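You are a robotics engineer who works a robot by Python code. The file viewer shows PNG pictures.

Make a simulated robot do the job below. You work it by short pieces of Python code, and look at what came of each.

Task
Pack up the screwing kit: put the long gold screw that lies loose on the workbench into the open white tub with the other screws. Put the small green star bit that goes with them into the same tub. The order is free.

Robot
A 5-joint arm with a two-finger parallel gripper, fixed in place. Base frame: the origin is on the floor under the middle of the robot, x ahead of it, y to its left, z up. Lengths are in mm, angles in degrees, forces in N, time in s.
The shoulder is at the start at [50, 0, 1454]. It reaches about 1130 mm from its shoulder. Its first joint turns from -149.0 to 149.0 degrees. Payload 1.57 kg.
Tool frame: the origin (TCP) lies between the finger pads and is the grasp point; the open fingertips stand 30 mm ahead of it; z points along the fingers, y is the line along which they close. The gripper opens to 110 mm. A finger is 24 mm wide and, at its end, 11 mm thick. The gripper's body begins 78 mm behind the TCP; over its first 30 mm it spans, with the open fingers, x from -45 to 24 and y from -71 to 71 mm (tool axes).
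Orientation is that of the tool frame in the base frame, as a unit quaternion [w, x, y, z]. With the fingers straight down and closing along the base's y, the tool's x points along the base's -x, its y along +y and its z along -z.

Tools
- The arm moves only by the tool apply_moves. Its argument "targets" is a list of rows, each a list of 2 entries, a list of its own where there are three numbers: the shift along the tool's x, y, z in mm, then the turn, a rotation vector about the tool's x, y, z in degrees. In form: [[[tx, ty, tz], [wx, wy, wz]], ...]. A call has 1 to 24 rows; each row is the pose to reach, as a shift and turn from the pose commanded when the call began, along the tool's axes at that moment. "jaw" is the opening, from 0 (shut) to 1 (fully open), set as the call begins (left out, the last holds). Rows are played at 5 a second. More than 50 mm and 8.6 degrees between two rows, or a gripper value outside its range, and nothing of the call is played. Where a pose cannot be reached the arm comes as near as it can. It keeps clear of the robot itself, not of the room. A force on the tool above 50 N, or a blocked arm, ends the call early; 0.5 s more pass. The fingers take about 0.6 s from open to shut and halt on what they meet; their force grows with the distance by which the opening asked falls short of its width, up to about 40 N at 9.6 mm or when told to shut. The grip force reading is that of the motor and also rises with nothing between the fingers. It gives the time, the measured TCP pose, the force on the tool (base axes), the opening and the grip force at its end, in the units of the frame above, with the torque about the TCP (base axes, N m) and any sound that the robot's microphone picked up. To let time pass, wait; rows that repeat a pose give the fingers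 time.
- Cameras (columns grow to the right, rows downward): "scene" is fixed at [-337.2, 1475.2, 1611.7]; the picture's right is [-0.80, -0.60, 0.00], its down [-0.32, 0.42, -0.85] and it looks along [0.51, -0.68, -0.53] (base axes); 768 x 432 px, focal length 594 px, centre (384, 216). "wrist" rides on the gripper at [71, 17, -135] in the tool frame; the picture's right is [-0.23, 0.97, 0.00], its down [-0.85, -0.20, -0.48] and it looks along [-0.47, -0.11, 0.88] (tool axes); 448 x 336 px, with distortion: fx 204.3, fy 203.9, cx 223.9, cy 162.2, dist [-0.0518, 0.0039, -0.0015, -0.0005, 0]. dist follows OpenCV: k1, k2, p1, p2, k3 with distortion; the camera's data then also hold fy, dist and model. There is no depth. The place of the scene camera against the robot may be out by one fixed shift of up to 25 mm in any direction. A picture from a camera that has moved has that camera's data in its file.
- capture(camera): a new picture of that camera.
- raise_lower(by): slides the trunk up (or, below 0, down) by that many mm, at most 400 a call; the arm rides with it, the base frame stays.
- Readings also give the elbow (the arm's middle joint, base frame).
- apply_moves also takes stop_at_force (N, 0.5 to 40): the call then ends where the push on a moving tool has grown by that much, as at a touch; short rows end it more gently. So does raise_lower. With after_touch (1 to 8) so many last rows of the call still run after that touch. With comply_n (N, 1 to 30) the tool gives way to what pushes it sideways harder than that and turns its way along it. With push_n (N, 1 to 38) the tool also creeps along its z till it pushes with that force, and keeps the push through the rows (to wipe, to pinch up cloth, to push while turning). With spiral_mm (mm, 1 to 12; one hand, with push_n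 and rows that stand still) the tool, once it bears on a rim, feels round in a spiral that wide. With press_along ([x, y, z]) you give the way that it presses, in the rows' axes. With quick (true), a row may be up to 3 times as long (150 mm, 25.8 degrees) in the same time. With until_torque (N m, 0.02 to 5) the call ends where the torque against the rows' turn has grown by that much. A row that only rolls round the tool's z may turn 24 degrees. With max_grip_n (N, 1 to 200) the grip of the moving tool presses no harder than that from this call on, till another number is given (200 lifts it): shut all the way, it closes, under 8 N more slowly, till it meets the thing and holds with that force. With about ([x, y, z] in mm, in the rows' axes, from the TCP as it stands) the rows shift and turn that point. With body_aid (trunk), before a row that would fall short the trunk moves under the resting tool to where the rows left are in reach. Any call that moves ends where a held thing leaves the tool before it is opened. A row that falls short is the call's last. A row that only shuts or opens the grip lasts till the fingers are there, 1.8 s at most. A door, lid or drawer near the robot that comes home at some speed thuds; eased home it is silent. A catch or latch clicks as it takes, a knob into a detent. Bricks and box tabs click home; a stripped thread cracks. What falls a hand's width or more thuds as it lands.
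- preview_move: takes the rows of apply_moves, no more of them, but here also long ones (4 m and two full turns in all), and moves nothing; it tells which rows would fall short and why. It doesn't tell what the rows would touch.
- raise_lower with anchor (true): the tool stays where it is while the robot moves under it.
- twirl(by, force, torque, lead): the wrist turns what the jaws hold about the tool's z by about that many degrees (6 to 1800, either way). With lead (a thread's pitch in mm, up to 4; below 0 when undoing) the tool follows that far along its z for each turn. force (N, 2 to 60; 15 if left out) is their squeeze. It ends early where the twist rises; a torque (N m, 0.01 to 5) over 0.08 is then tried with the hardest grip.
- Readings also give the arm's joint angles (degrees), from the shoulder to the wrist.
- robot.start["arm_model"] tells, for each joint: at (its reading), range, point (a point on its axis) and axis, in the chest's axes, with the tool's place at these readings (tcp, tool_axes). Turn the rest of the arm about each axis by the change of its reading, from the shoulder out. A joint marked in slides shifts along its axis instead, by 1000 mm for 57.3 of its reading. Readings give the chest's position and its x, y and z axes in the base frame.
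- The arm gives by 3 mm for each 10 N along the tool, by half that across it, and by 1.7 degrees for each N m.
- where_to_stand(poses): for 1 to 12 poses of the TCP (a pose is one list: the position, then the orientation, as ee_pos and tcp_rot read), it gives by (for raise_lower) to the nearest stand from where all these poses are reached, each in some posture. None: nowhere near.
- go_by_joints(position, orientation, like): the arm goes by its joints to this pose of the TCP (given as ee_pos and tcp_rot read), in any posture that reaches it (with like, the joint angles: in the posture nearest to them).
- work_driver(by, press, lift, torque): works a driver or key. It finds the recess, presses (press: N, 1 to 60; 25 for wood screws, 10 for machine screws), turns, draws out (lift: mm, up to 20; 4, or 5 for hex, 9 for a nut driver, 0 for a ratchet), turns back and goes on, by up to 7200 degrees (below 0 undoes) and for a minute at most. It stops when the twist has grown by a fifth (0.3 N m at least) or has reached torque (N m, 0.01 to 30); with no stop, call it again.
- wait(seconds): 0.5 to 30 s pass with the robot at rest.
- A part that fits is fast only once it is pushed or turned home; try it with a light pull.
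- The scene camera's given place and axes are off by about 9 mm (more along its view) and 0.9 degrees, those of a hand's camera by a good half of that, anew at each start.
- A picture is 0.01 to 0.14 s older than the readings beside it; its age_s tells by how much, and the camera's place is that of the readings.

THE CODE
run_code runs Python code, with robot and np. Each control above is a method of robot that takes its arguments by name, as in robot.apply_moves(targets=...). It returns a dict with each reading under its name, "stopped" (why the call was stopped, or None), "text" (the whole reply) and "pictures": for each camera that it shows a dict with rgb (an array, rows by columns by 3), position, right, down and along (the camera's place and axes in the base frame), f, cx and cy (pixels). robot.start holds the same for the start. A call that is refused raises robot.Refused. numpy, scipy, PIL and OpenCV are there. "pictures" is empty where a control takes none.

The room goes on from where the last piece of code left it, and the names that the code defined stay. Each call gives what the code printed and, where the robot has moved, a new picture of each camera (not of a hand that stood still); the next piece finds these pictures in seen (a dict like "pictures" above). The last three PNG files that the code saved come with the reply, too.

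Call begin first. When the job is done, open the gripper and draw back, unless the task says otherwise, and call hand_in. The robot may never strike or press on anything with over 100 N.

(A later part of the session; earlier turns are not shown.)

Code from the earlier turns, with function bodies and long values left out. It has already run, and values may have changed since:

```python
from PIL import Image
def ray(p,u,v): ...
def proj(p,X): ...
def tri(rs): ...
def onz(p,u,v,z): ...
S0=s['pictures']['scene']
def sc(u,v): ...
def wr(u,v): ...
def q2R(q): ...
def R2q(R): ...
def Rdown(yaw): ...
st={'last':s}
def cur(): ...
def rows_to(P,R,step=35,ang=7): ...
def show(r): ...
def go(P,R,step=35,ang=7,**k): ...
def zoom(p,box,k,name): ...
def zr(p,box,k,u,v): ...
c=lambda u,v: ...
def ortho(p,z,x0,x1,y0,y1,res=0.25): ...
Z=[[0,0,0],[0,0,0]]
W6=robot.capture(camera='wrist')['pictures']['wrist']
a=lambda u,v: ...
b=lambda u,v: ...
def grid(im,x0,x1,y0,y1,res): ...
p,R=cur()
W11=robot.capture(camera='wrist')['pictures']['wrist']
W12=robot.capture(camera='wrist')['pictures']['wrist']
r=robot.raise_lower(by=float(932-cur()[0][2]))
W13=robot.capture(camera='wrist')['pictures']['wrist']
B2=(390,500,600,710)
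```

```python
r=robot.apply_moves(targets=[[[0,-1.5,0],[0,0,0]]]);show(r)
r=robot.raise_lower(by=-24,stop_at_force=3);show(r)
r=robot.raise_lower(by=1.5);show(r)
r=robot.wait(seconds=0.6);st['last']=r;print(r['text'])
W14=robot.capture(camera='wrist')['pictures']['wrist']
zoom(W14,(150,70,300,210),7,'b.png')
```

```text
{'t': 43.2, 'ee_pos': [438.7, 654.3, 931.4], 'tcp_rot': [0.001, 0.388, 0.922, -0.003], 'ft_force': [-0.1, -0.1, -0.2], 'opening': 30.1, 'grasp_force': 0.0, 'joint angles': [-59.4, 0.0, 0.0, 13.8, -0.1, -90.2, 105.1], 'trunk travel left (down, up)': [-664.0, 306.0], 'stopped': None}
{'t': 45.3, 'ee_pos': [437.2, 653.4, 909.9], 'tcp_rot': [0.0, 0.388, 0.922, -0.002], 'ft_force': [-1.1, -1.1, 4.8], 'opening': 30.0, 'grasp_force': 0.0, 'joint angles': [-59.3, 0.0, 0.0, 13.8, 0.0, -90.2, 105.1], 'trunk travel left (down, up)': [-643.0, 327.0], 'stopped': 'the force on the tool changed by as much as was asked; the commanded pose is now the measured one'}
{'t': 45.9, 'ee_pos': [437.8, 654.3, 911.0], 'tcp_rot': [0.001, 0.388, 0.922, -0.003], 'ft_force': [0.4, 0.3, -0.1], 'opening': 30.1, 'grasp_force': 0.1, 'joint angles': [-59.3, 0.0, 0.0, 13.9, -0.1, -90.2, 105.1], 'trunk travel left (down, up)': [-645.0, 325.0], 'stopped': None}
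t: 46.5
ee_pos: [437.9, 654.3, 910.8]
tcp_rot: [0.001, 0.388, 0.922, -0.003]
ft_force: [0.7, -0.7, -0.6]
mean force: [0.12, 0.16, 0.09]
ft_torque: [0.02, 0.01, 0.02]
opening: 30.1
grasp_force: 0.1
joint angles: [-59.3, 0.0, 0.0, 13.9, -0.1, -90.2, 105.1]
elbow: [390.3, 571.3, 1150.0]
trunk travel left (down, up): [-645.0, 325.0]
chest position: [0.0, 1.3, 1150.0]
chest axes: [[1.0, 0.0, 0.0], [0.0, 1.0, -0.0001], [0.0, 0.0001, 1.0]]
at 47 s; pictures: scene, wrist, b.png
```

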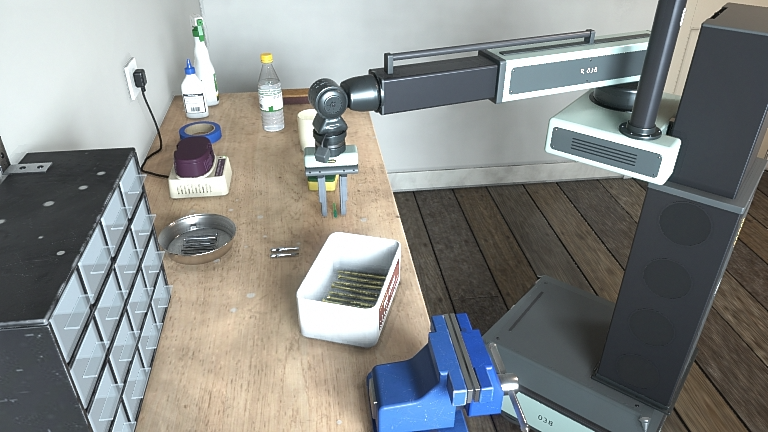

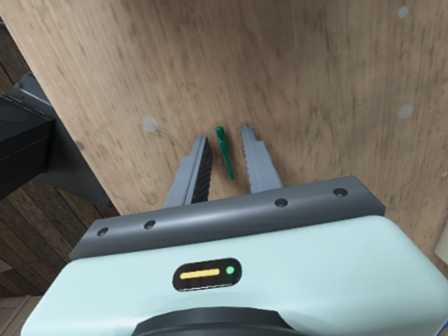

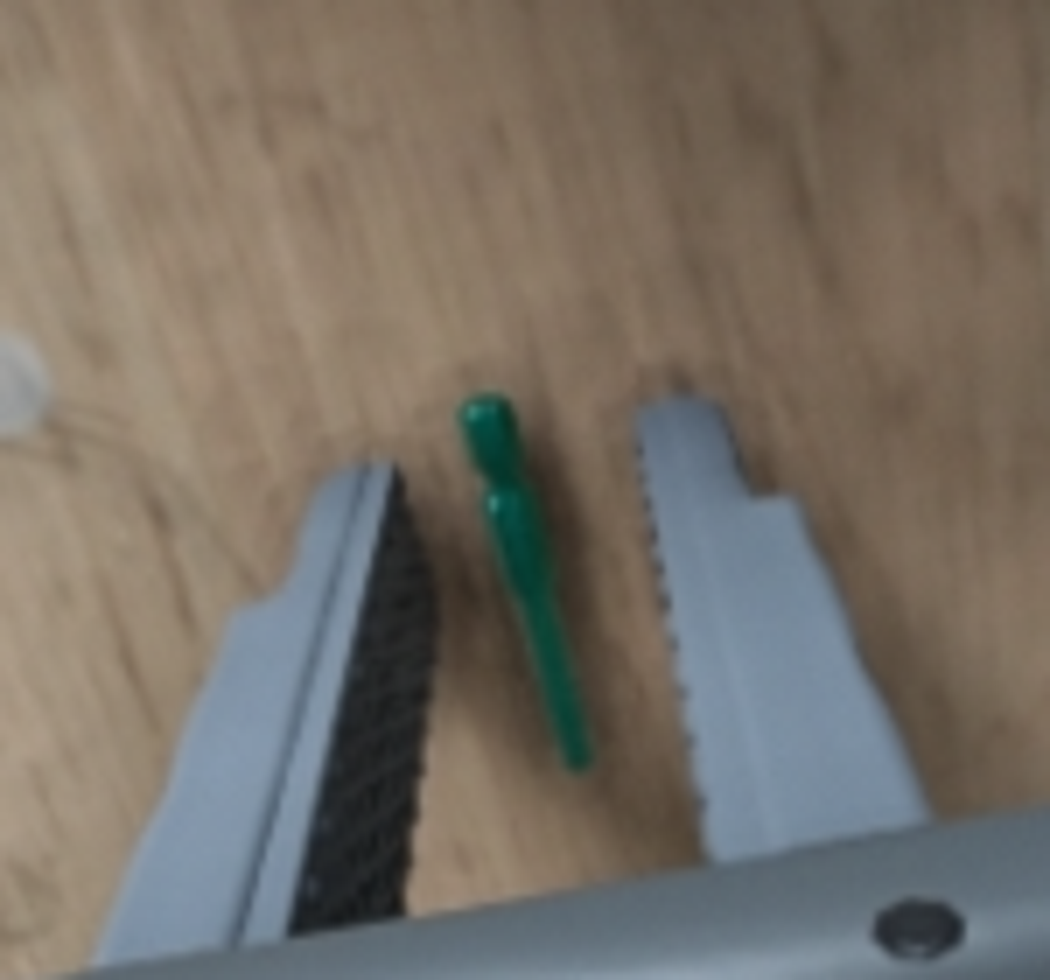

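```python
r=robot.apply_moves(targets=[Z]*2,jaw=0.13);show(r)
r=robot.apply_moves(targets=[Z]*5,jaw=0.0,max_grip_n=20);show(r)
zoom(robot.capture(camera='wrist')['pictures']['wrist'],(150,70,300,210),6,'a.png')
r=robot.raise_lower(by=20);show(r)
zoom(robot.capture(camera='wrist')['pictures']['wrist'],(150,70,300,210),6,'b.png')
```

```text
{'t': 47.7, 'ee_pos': [437.8, 654.4, 910.8], 'tcp_rot': [0.001, 0.388, 0.922, -0.003], 'ft_force': [0.0, 0.6, -0.2], 'opening': 14.6, 'grasp_force': 0.1, 'joint angles': [-59.3, 0.0, 0.0, 13.9, -0.1, -90.3, 105.1], 'trunk travel left (down, up)': [-645.0, 325.0], 'stopped': None}
{'t': 49.5, 'ee_pos': [437.8, 653.7, 912.1], 'tcp_rot': [-0.001, 0.39, 0.921, 0.0], 'ft_force': [0.4, 1.1, 16.2], 'opening': 5.7, 'grasp_force': 20.5, 'joint angles': [-59.3, 0.0, 0.0, 13.8, 0.0, -90.0, 105.2], 'trunk travel left (down, up)': [-645.0, 325.0], 'stopped': None}
{'t': 50.5, 'ee_pos': [437.9, 655.0, 930.4], 'tcp_rot': [0.001, 0.389, 0.921, -0.001], 'ft_force': [0.9, 0.7, 0.7], 'opening': 5.7, 'grasp_force': 20.0, 'joint angles': [-59.3, 0.0, 0.0, 13.8, -0.1, -90.1, 105.2], 'trunk travel left (down, up)': [-665.0, 305.0], 'stopped': None}
at 50 s; pictures: scene, wrist, a.png, b.png
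```

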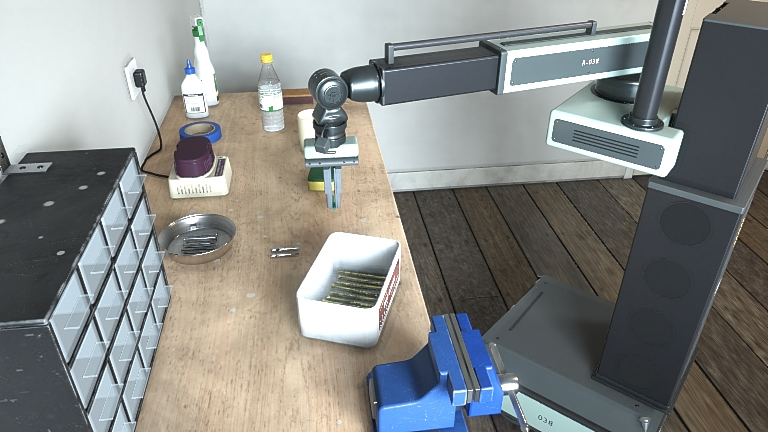

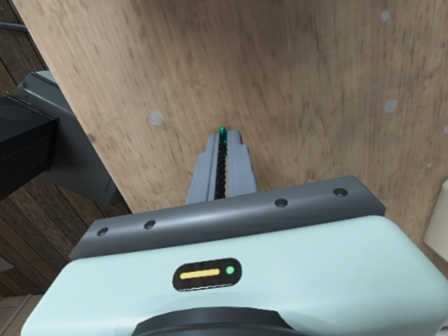

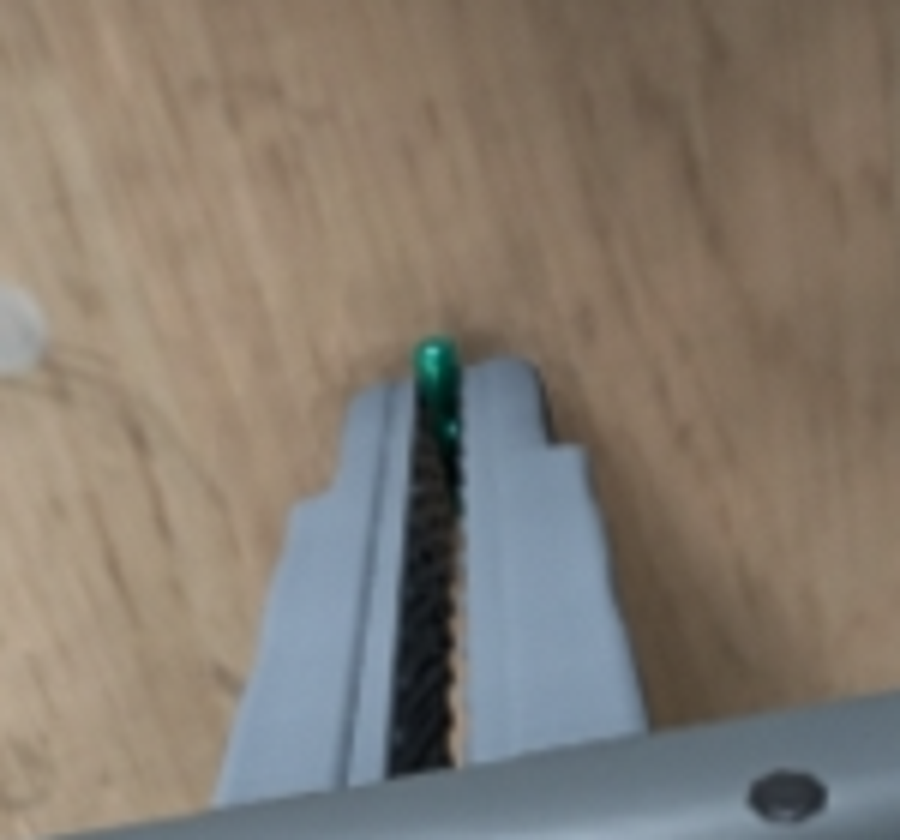

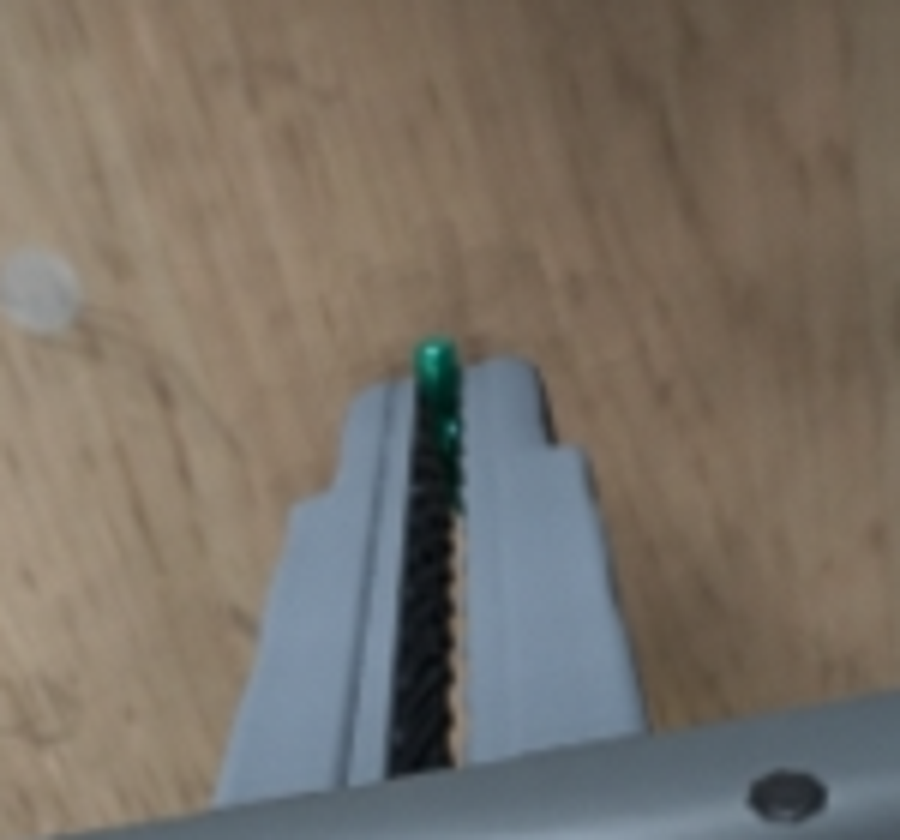

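```python
r=robot.wait(seconds=2);show(r)
zoom(robot.capture(camera='wrist')['pictures']['wrist'],(150,70,300,210),6,'a.png')
if r['opening']>5.2:
    r=robot.raise_lower(by=88);show(r)
    zoom(robot.capture(camera='wrist')['pictures']['wrist'],(150,70,300,210),6,'b.png')
```

```text
{'t': 52.5, 'ee_pos': [437.8, 654.9, 930.6], 'tcp_rot': [0.001, 0.389, 0.921, -0.001], 'ft_force': [0.1, 0.1, -0.3], 'opening': 5.7, 'grasp_force': 20.4, 'joint angles': [-59.3, 0.0, 0.0, 13.8, -0.1, -90.1, 105.2], 'trunk travel left (down, up)': [-665.0, 305.0], 'stopped': None}
{'t': 54.1, 'ee_pos': [437.7, 653.4, 1019.6], 'tcp_rot': [0.001, 0.389, 0.921, -0.001], 'ft_force': [0.5, 0.3, -0.2], 'opening': 5.7, 'grasp_force': 19.8, 'joint angles': [-59.3, 0.0, 0.0, 13.8, -0.1, -90.1, 105.2], 'trunk travel left (down, up)': [-753.0, 217.0], 'stopped': None}
at 54 s; pictures: scene, wrist, a.png, b.png
```

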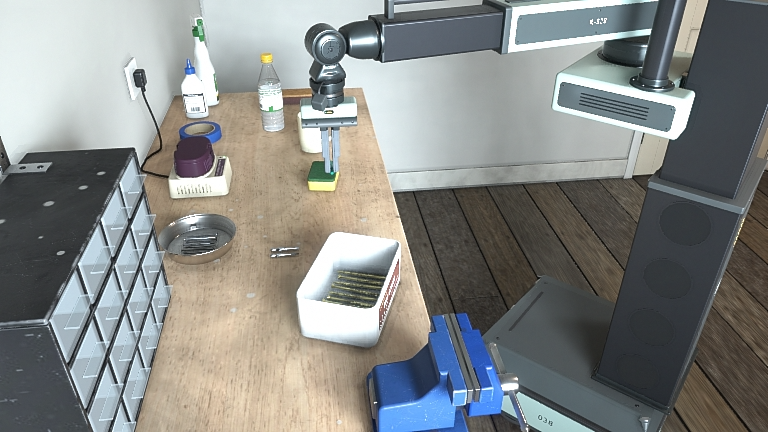

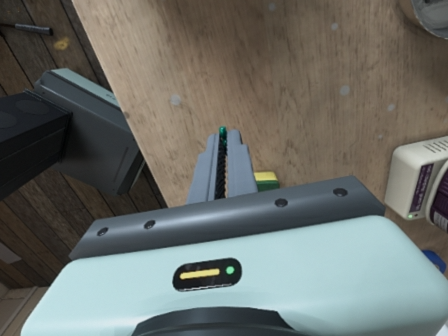

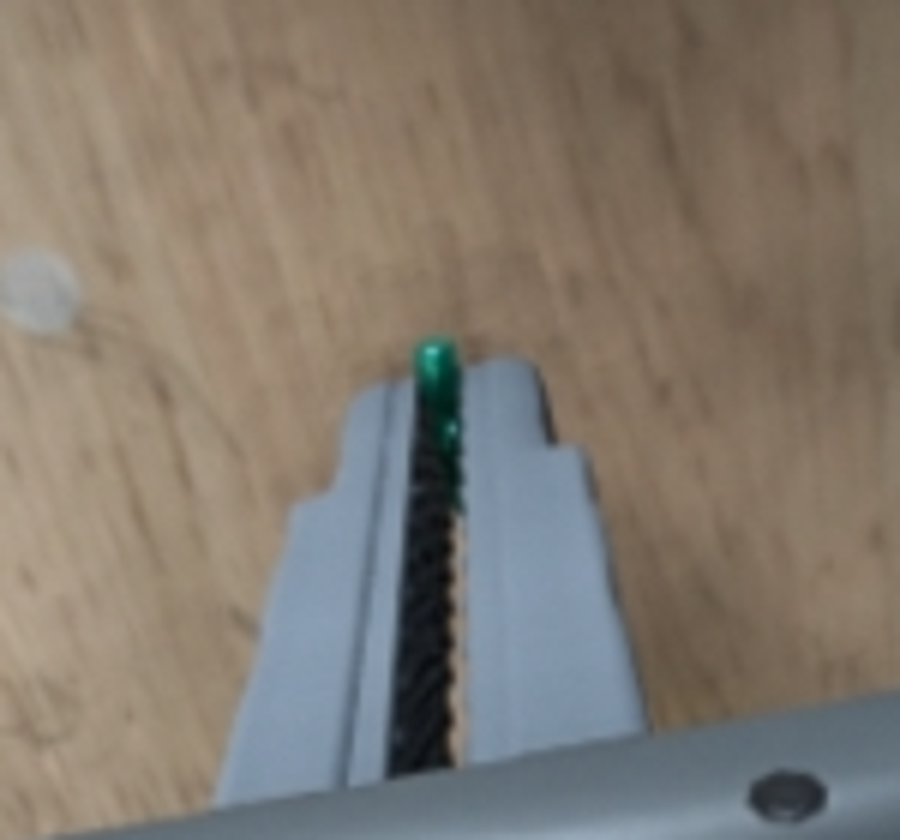

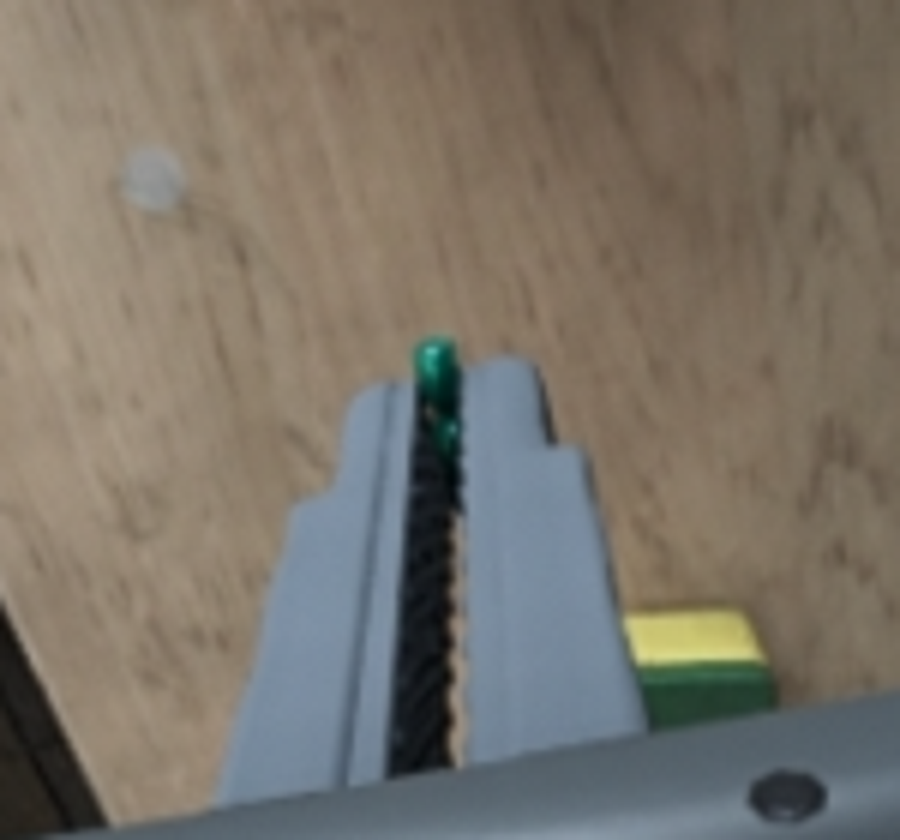

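```python
r=go([208,845,1019.5],Rdown(23),step=15,ang=4)
W15=robot.capture(camera='wrist')['pictures']['wrist']
zoom(W15,(60,0,400,230),4,'a.png')
```

```text
t: 58.5
ee_pos: [209.8, 845.3, 1020.0]
tcp_rot: [-0.002, -0.199, 0.98, 0.0]
ft_force: [-0.4, -0.3, 0.1]
ft_torque: [0.05, 0.01, 0.01]
opening: 5.7
grasp_force: 19.8
joint angles: [-79.3, 0.0, 0.0, 19.5, 0.3, -90.1, 56.4]
elbow: [193.0, 745.2, 1258.6]
joints allow a turn about the tool's z of: [110.0, -220.0]
trunk travel left (down, up): [-753.0, 217.0]
chest position: [0.5, 0.2, 1257.4]
chest axes: [[1.0, 0.0, 0.0], [0.0, 1.0, -0.0001], [0.0, 0.0001, 1.0]]
at 58 s; pictures: scene, wrist, a.png
```

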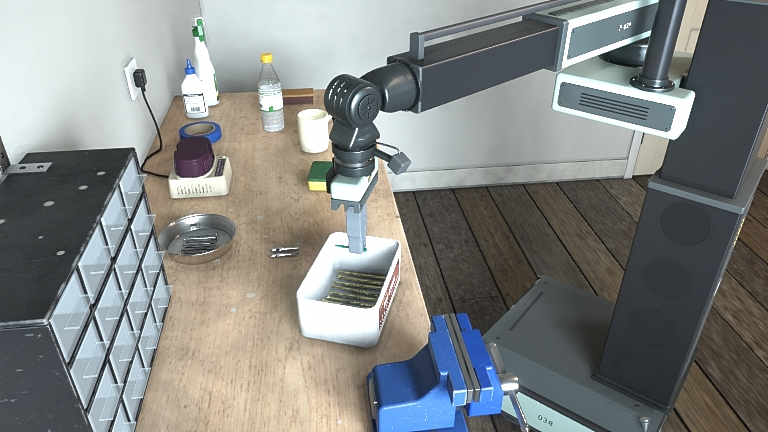

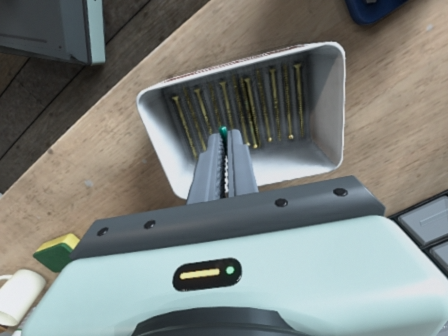

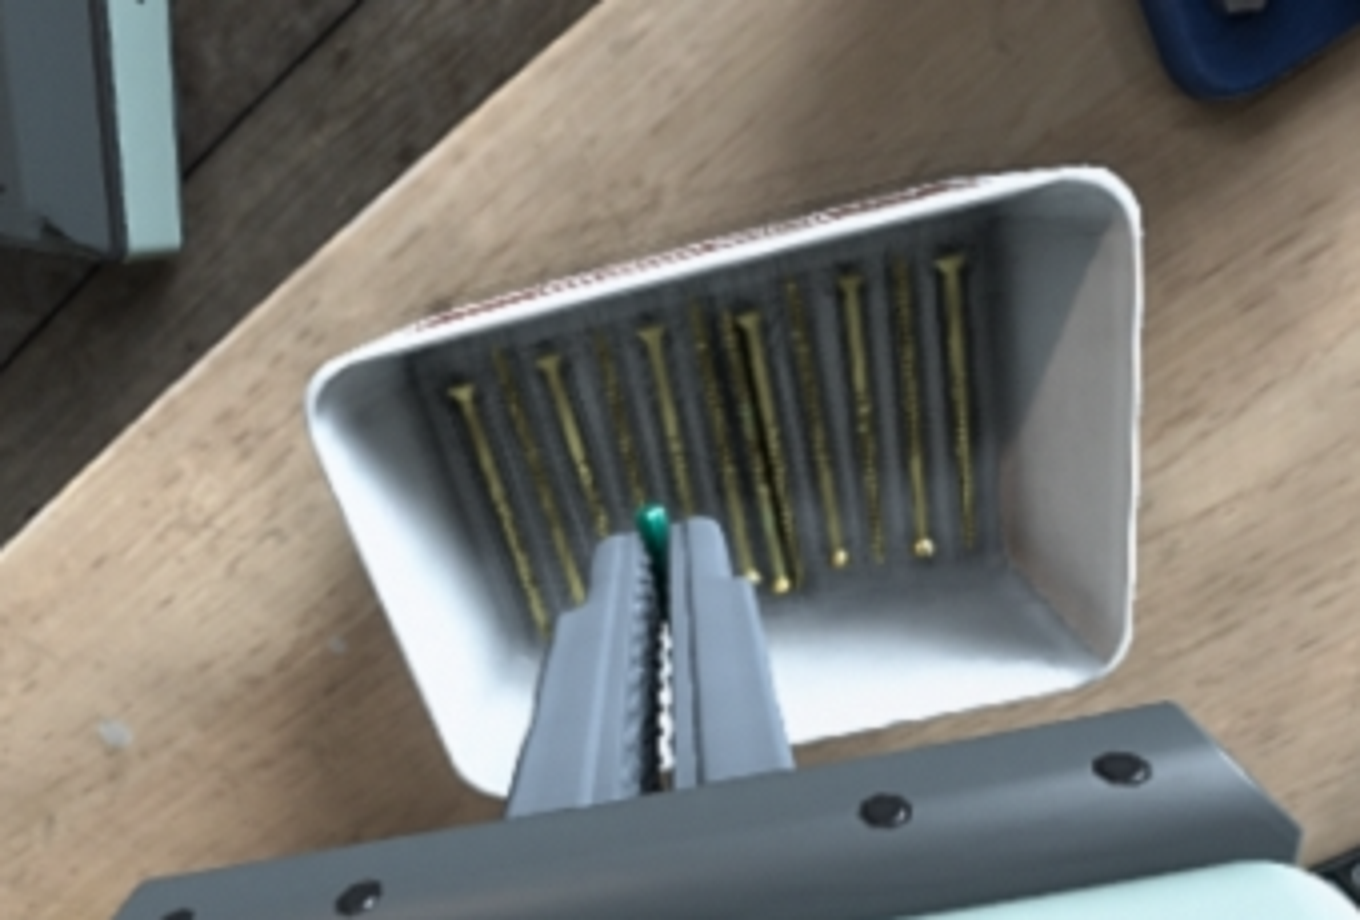

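```python
r=robot.raise_lower(by=float(922-cur()[0][2]),stop_at_force=2.5);show(r)
zoom(robot.capture(camera='wrist')['pictures']['wrist'],(60,0,400,230),4,'a.png')
```

```text
{'t': 65.0, 'ee_pos': [210.1, 845.2, 921.8], 'tcp_rot': [-0.003, -0.198, 0.98, 0.0], 'ft_force': [0.8, -0.1, 0.9], 'opening': 5.7, 'grasp_force': 20.3, 'joint angles': [-79.2, 0.0, 0.0, 19.5, 0.3, -90.1, 56.4], 'trunk travel left (down, up)': [-655.0, 315.0], 'stopped': None}
at 65 s; pictures: scene, wrist, a.png
```

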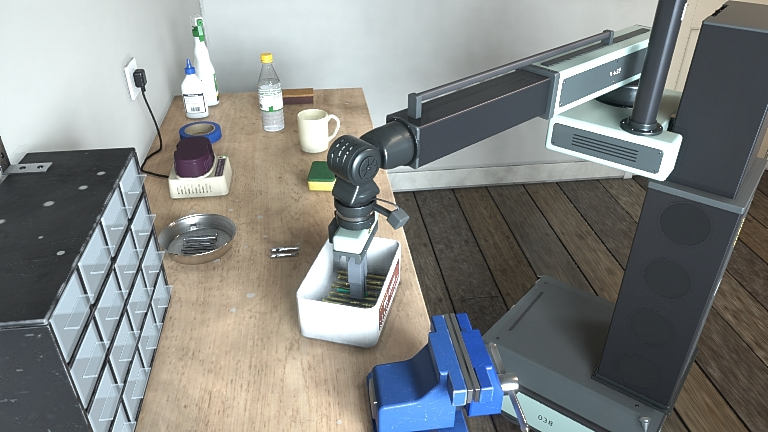

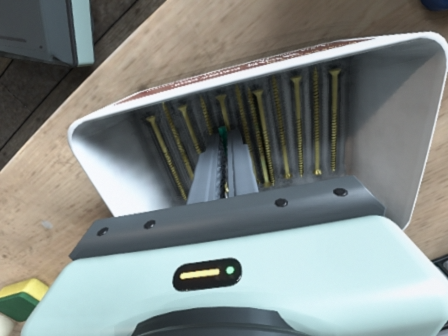

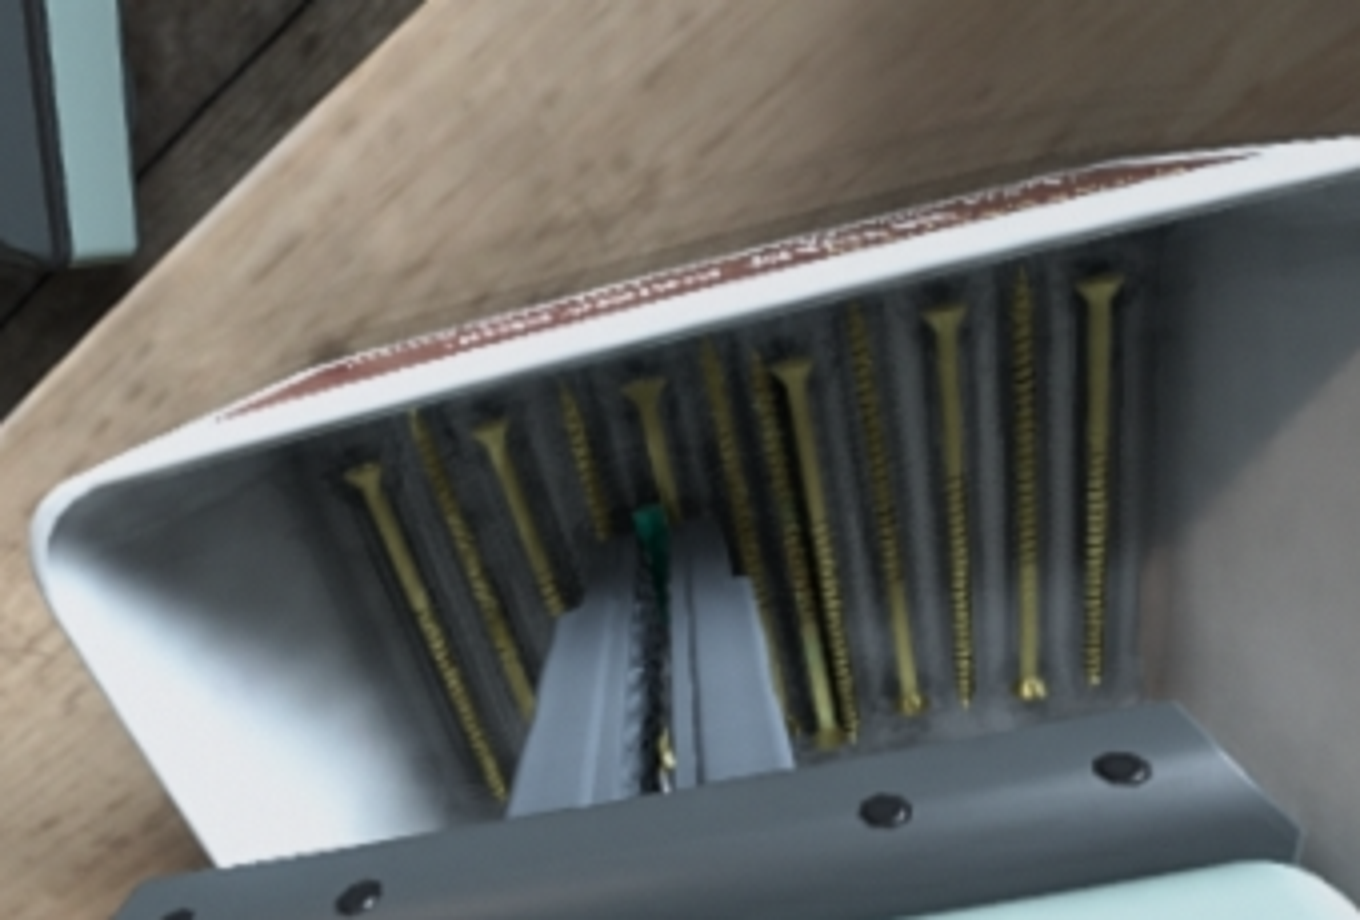

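```python
r=robot.apply_moves(targets=[Z]*5,jaw=0.17);st['last']=r;print(r['text'])
r=robot.raise_lower(by=95);show(r)
r=robot.apply_moves(targets=[Z]*4,jaw=1.0);show(r)
zoom(robot.capture(camera='wrist')['pictures']['wrist'],(60,0,400,230),4,'a.png')
```

```text
t: 66.4
ee_pos: [210.1, 845.3, 921.9]
tcp_rot: [-0.003, -0.198, 0.98, 0.0]
ft_force: [-0.4, -0.1, 0.7]
mean force: [-0.17, 0.04, -0.1]
ft_torque: [-0.02, 0.03, 0.03]
opening: 18.5
grasp_force: 0.1
joint angles: [-79.2, 0.0, 0.0, 19.6, 0.3, -90.1, 56.4]
elbow: [192.2, 743.9, 1157.2]
joints allow a turn about the tool's z of: [110.0, -220.0]
trunk travel left (down, up): [-655.0, 315.0]
chest position: [0.0, 0.8, 1158.6]
chest axes: [[1.0, 0.0, 0.0001], [0.0, 1.0, -0.0001], [-0.0001, 0.0001, 1.0]]
{'t': 68.0, 'ee_pos': [209.2, 845.4, 1016.0], 'tcp_rot': [-0.003, -0.198, 0.98, 0.0], 'ft_force': [0.3, -0.4, 0.4], 'opening': 18.5, 'grasp_force': 0.0, 'joint angles': [-79.2, 0.0, 0.0, 19.5, 0.3, -90.1, 56.4], 'trunk travel left (down, up)': [-750.0, 220.0], 'stopped': None}
{'t': 69.8, 'ee_pos': [208.9, 845.4, 1016.1], 'tcp_rot': [-0.003, -0.198, 0.98, -0.001], 'ft_force': [-0.7, 0.8, -0.3], 'opening': 109.9, 'grasp_force': 0.2, 'joint angles': [-79.3, 0.0, 0.0, 19.5, 0.3, -90.2, 56.4], 'trunk travel left (down, up)': [-750.0, 220.0], 'stopped': None}
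at 70 s; pictures: scene, wrist, a.png
```

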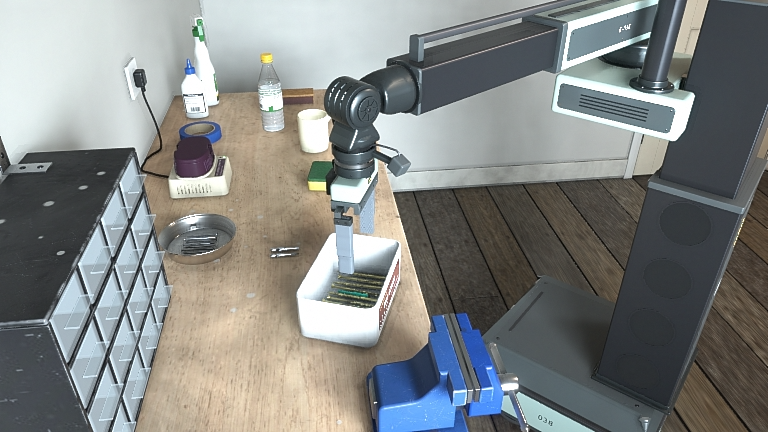

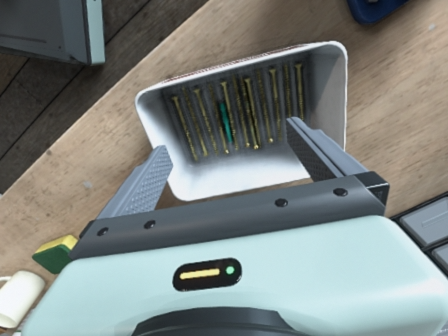

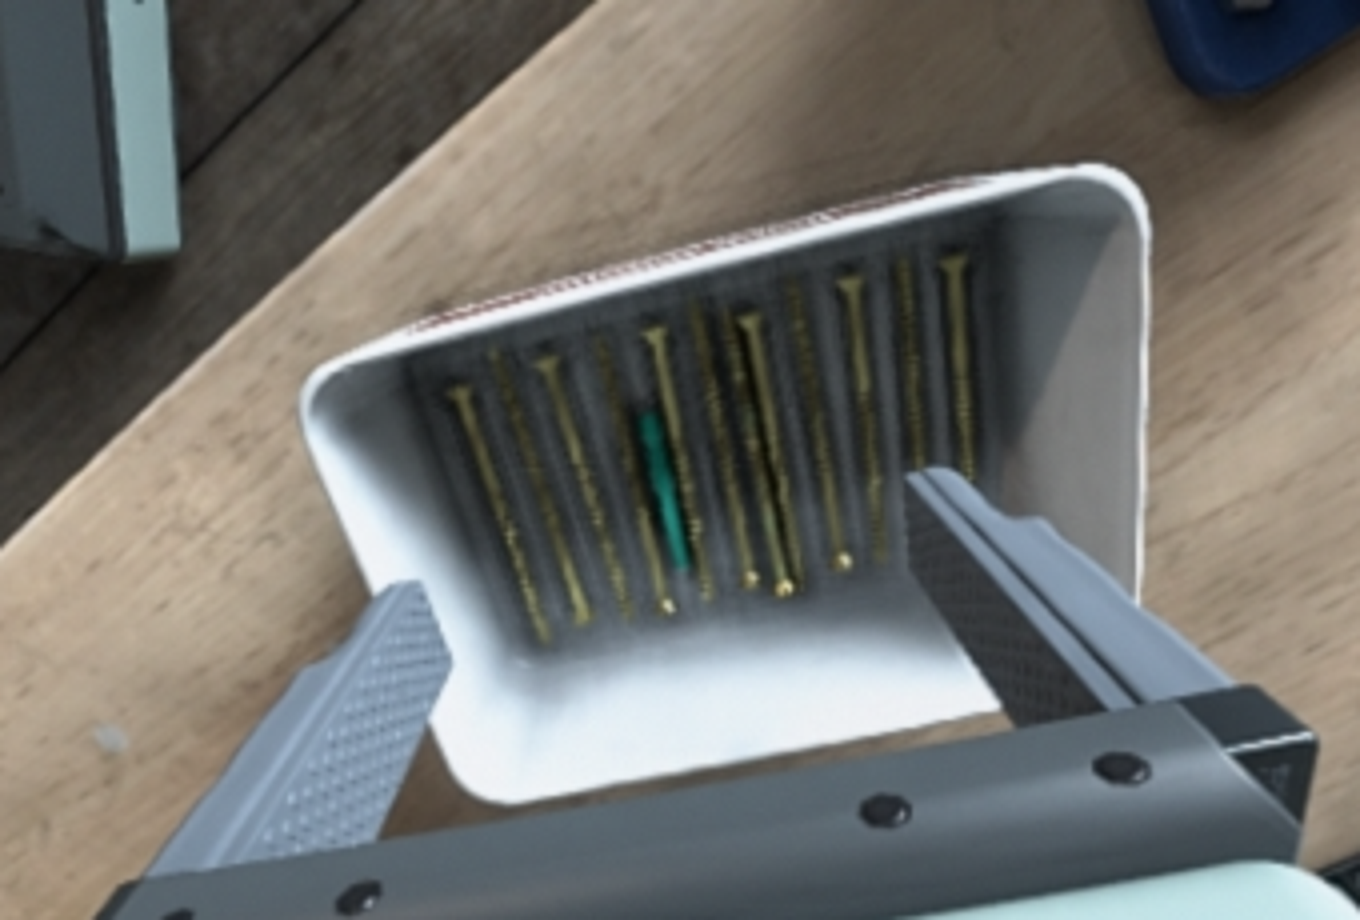

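```python
r=robot.raise_lower(by=199);show(r)
r=go([178,560,1215],Rdown(0));
r=robot.wait(seconds=1);show(r)
SE=robot.capture(camera='scene')['pictures']['scene']
box=(130,20,530,432)
Image.fromarray(np.hstack([np.array(Image.fromarray(p['rgb']).crop(box).resize((800,824),Image.BICUBIC)) for p in (S0,SE)])).save('a.png')
```

```text
{'t': 72.6, 'ee_pos': [210.4, 846.8, 1215.1], 'tcp_rot': [-0.003, -0.198, 0.98, -0.001], 'ft_force': [-0.9, 0.4, -0.2], 'opening': 109.9, 'grasp_force': 0.0, 'joint angles': [-79.3, 0.0, 0.0, 19.6, 0.3, -90.2, 56.4], 'trunk travel left (down, up)': [-949.0, 21.0], 'stopped': None}
t: 74.9
ee_pos: [175.2, 558.5, 1216.0]
tcp_rot: [0.002, -0.001, 1.0, 0.0]
ft_force: [0.0, -0.7, 0.2]
ft_torque: [0.02, 0.0, -0.04]
opening: 109.9
grasp_force: 0.0
joint angles: [-77.3, 0.0, 0.0, 3.0, -0.2, -90.0, 77.2]
elbow: [154.3, 464.1, 1453.3]
joints allow a turn about the tool's z of: [0.0, 0.0]
trunk travel left (down, up): [-949.0, 21.0]
chest position: [0.6, -0.4, 1454.5]
chest axes: [[1.0, 0.0, 0.0001], [0.0, 1.0, -0.0001], [-0.0001, 0.0001, 1.0]]
{'t': 75.9, 'ee_pos': [175.2, 558.7, 1216.0], 'tcp_rot': [0.002, -0.001, 1.0, -0.001], 'ft_force': [0.4, 0.1, -0.4], 'opening': 109.9, 'grasp_force': 0.1, 'joint angles': [-77.4, 0.0, 0.0, 3.0, -0.2, -90.0, 77.1], 'trunk travel left (down, up)': [-949.0, 21.0], 'stopped': None}
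at 76 s; pictures: scene, wrist, a.png
```

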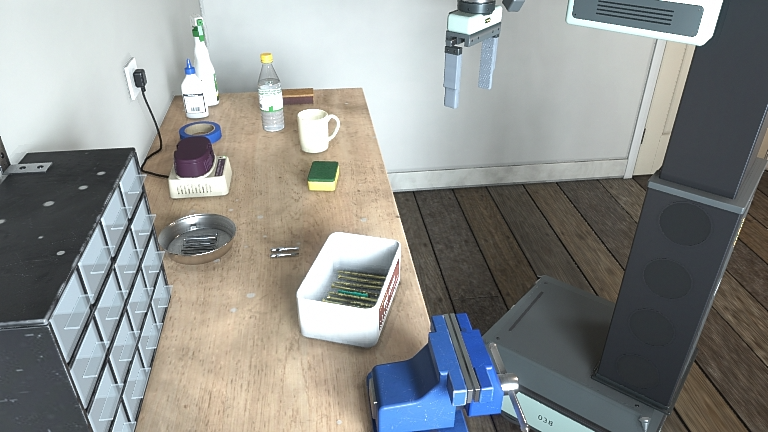

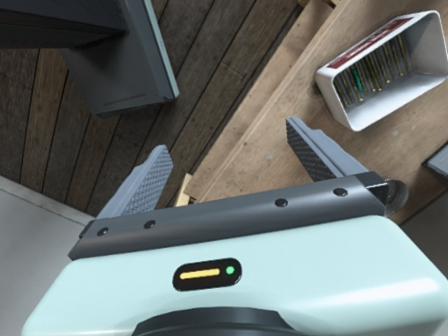

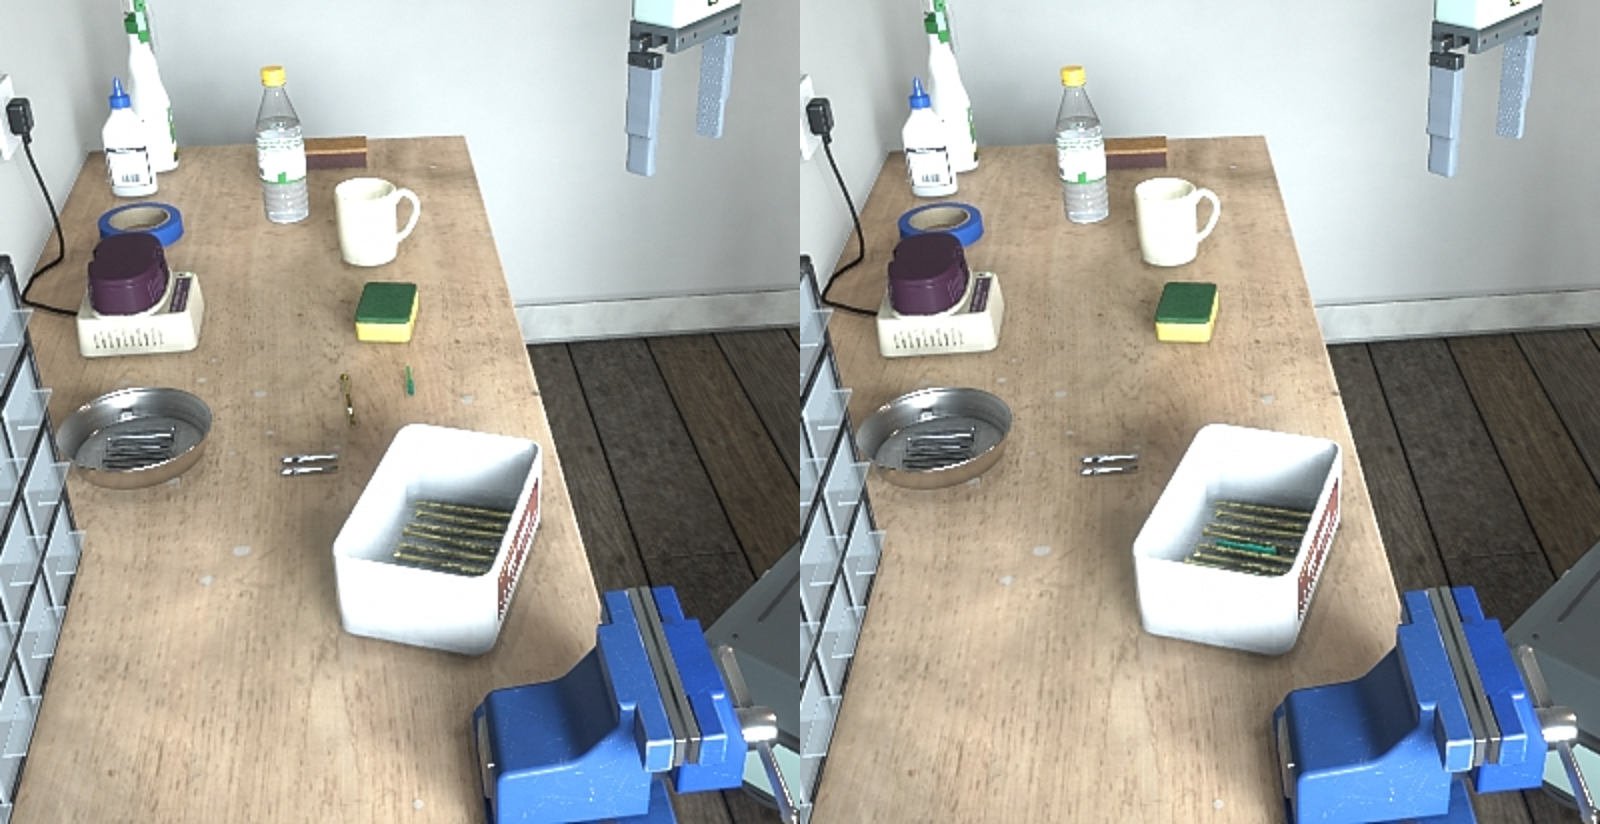

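Request:
hand_in()

```text
Handed in.
```

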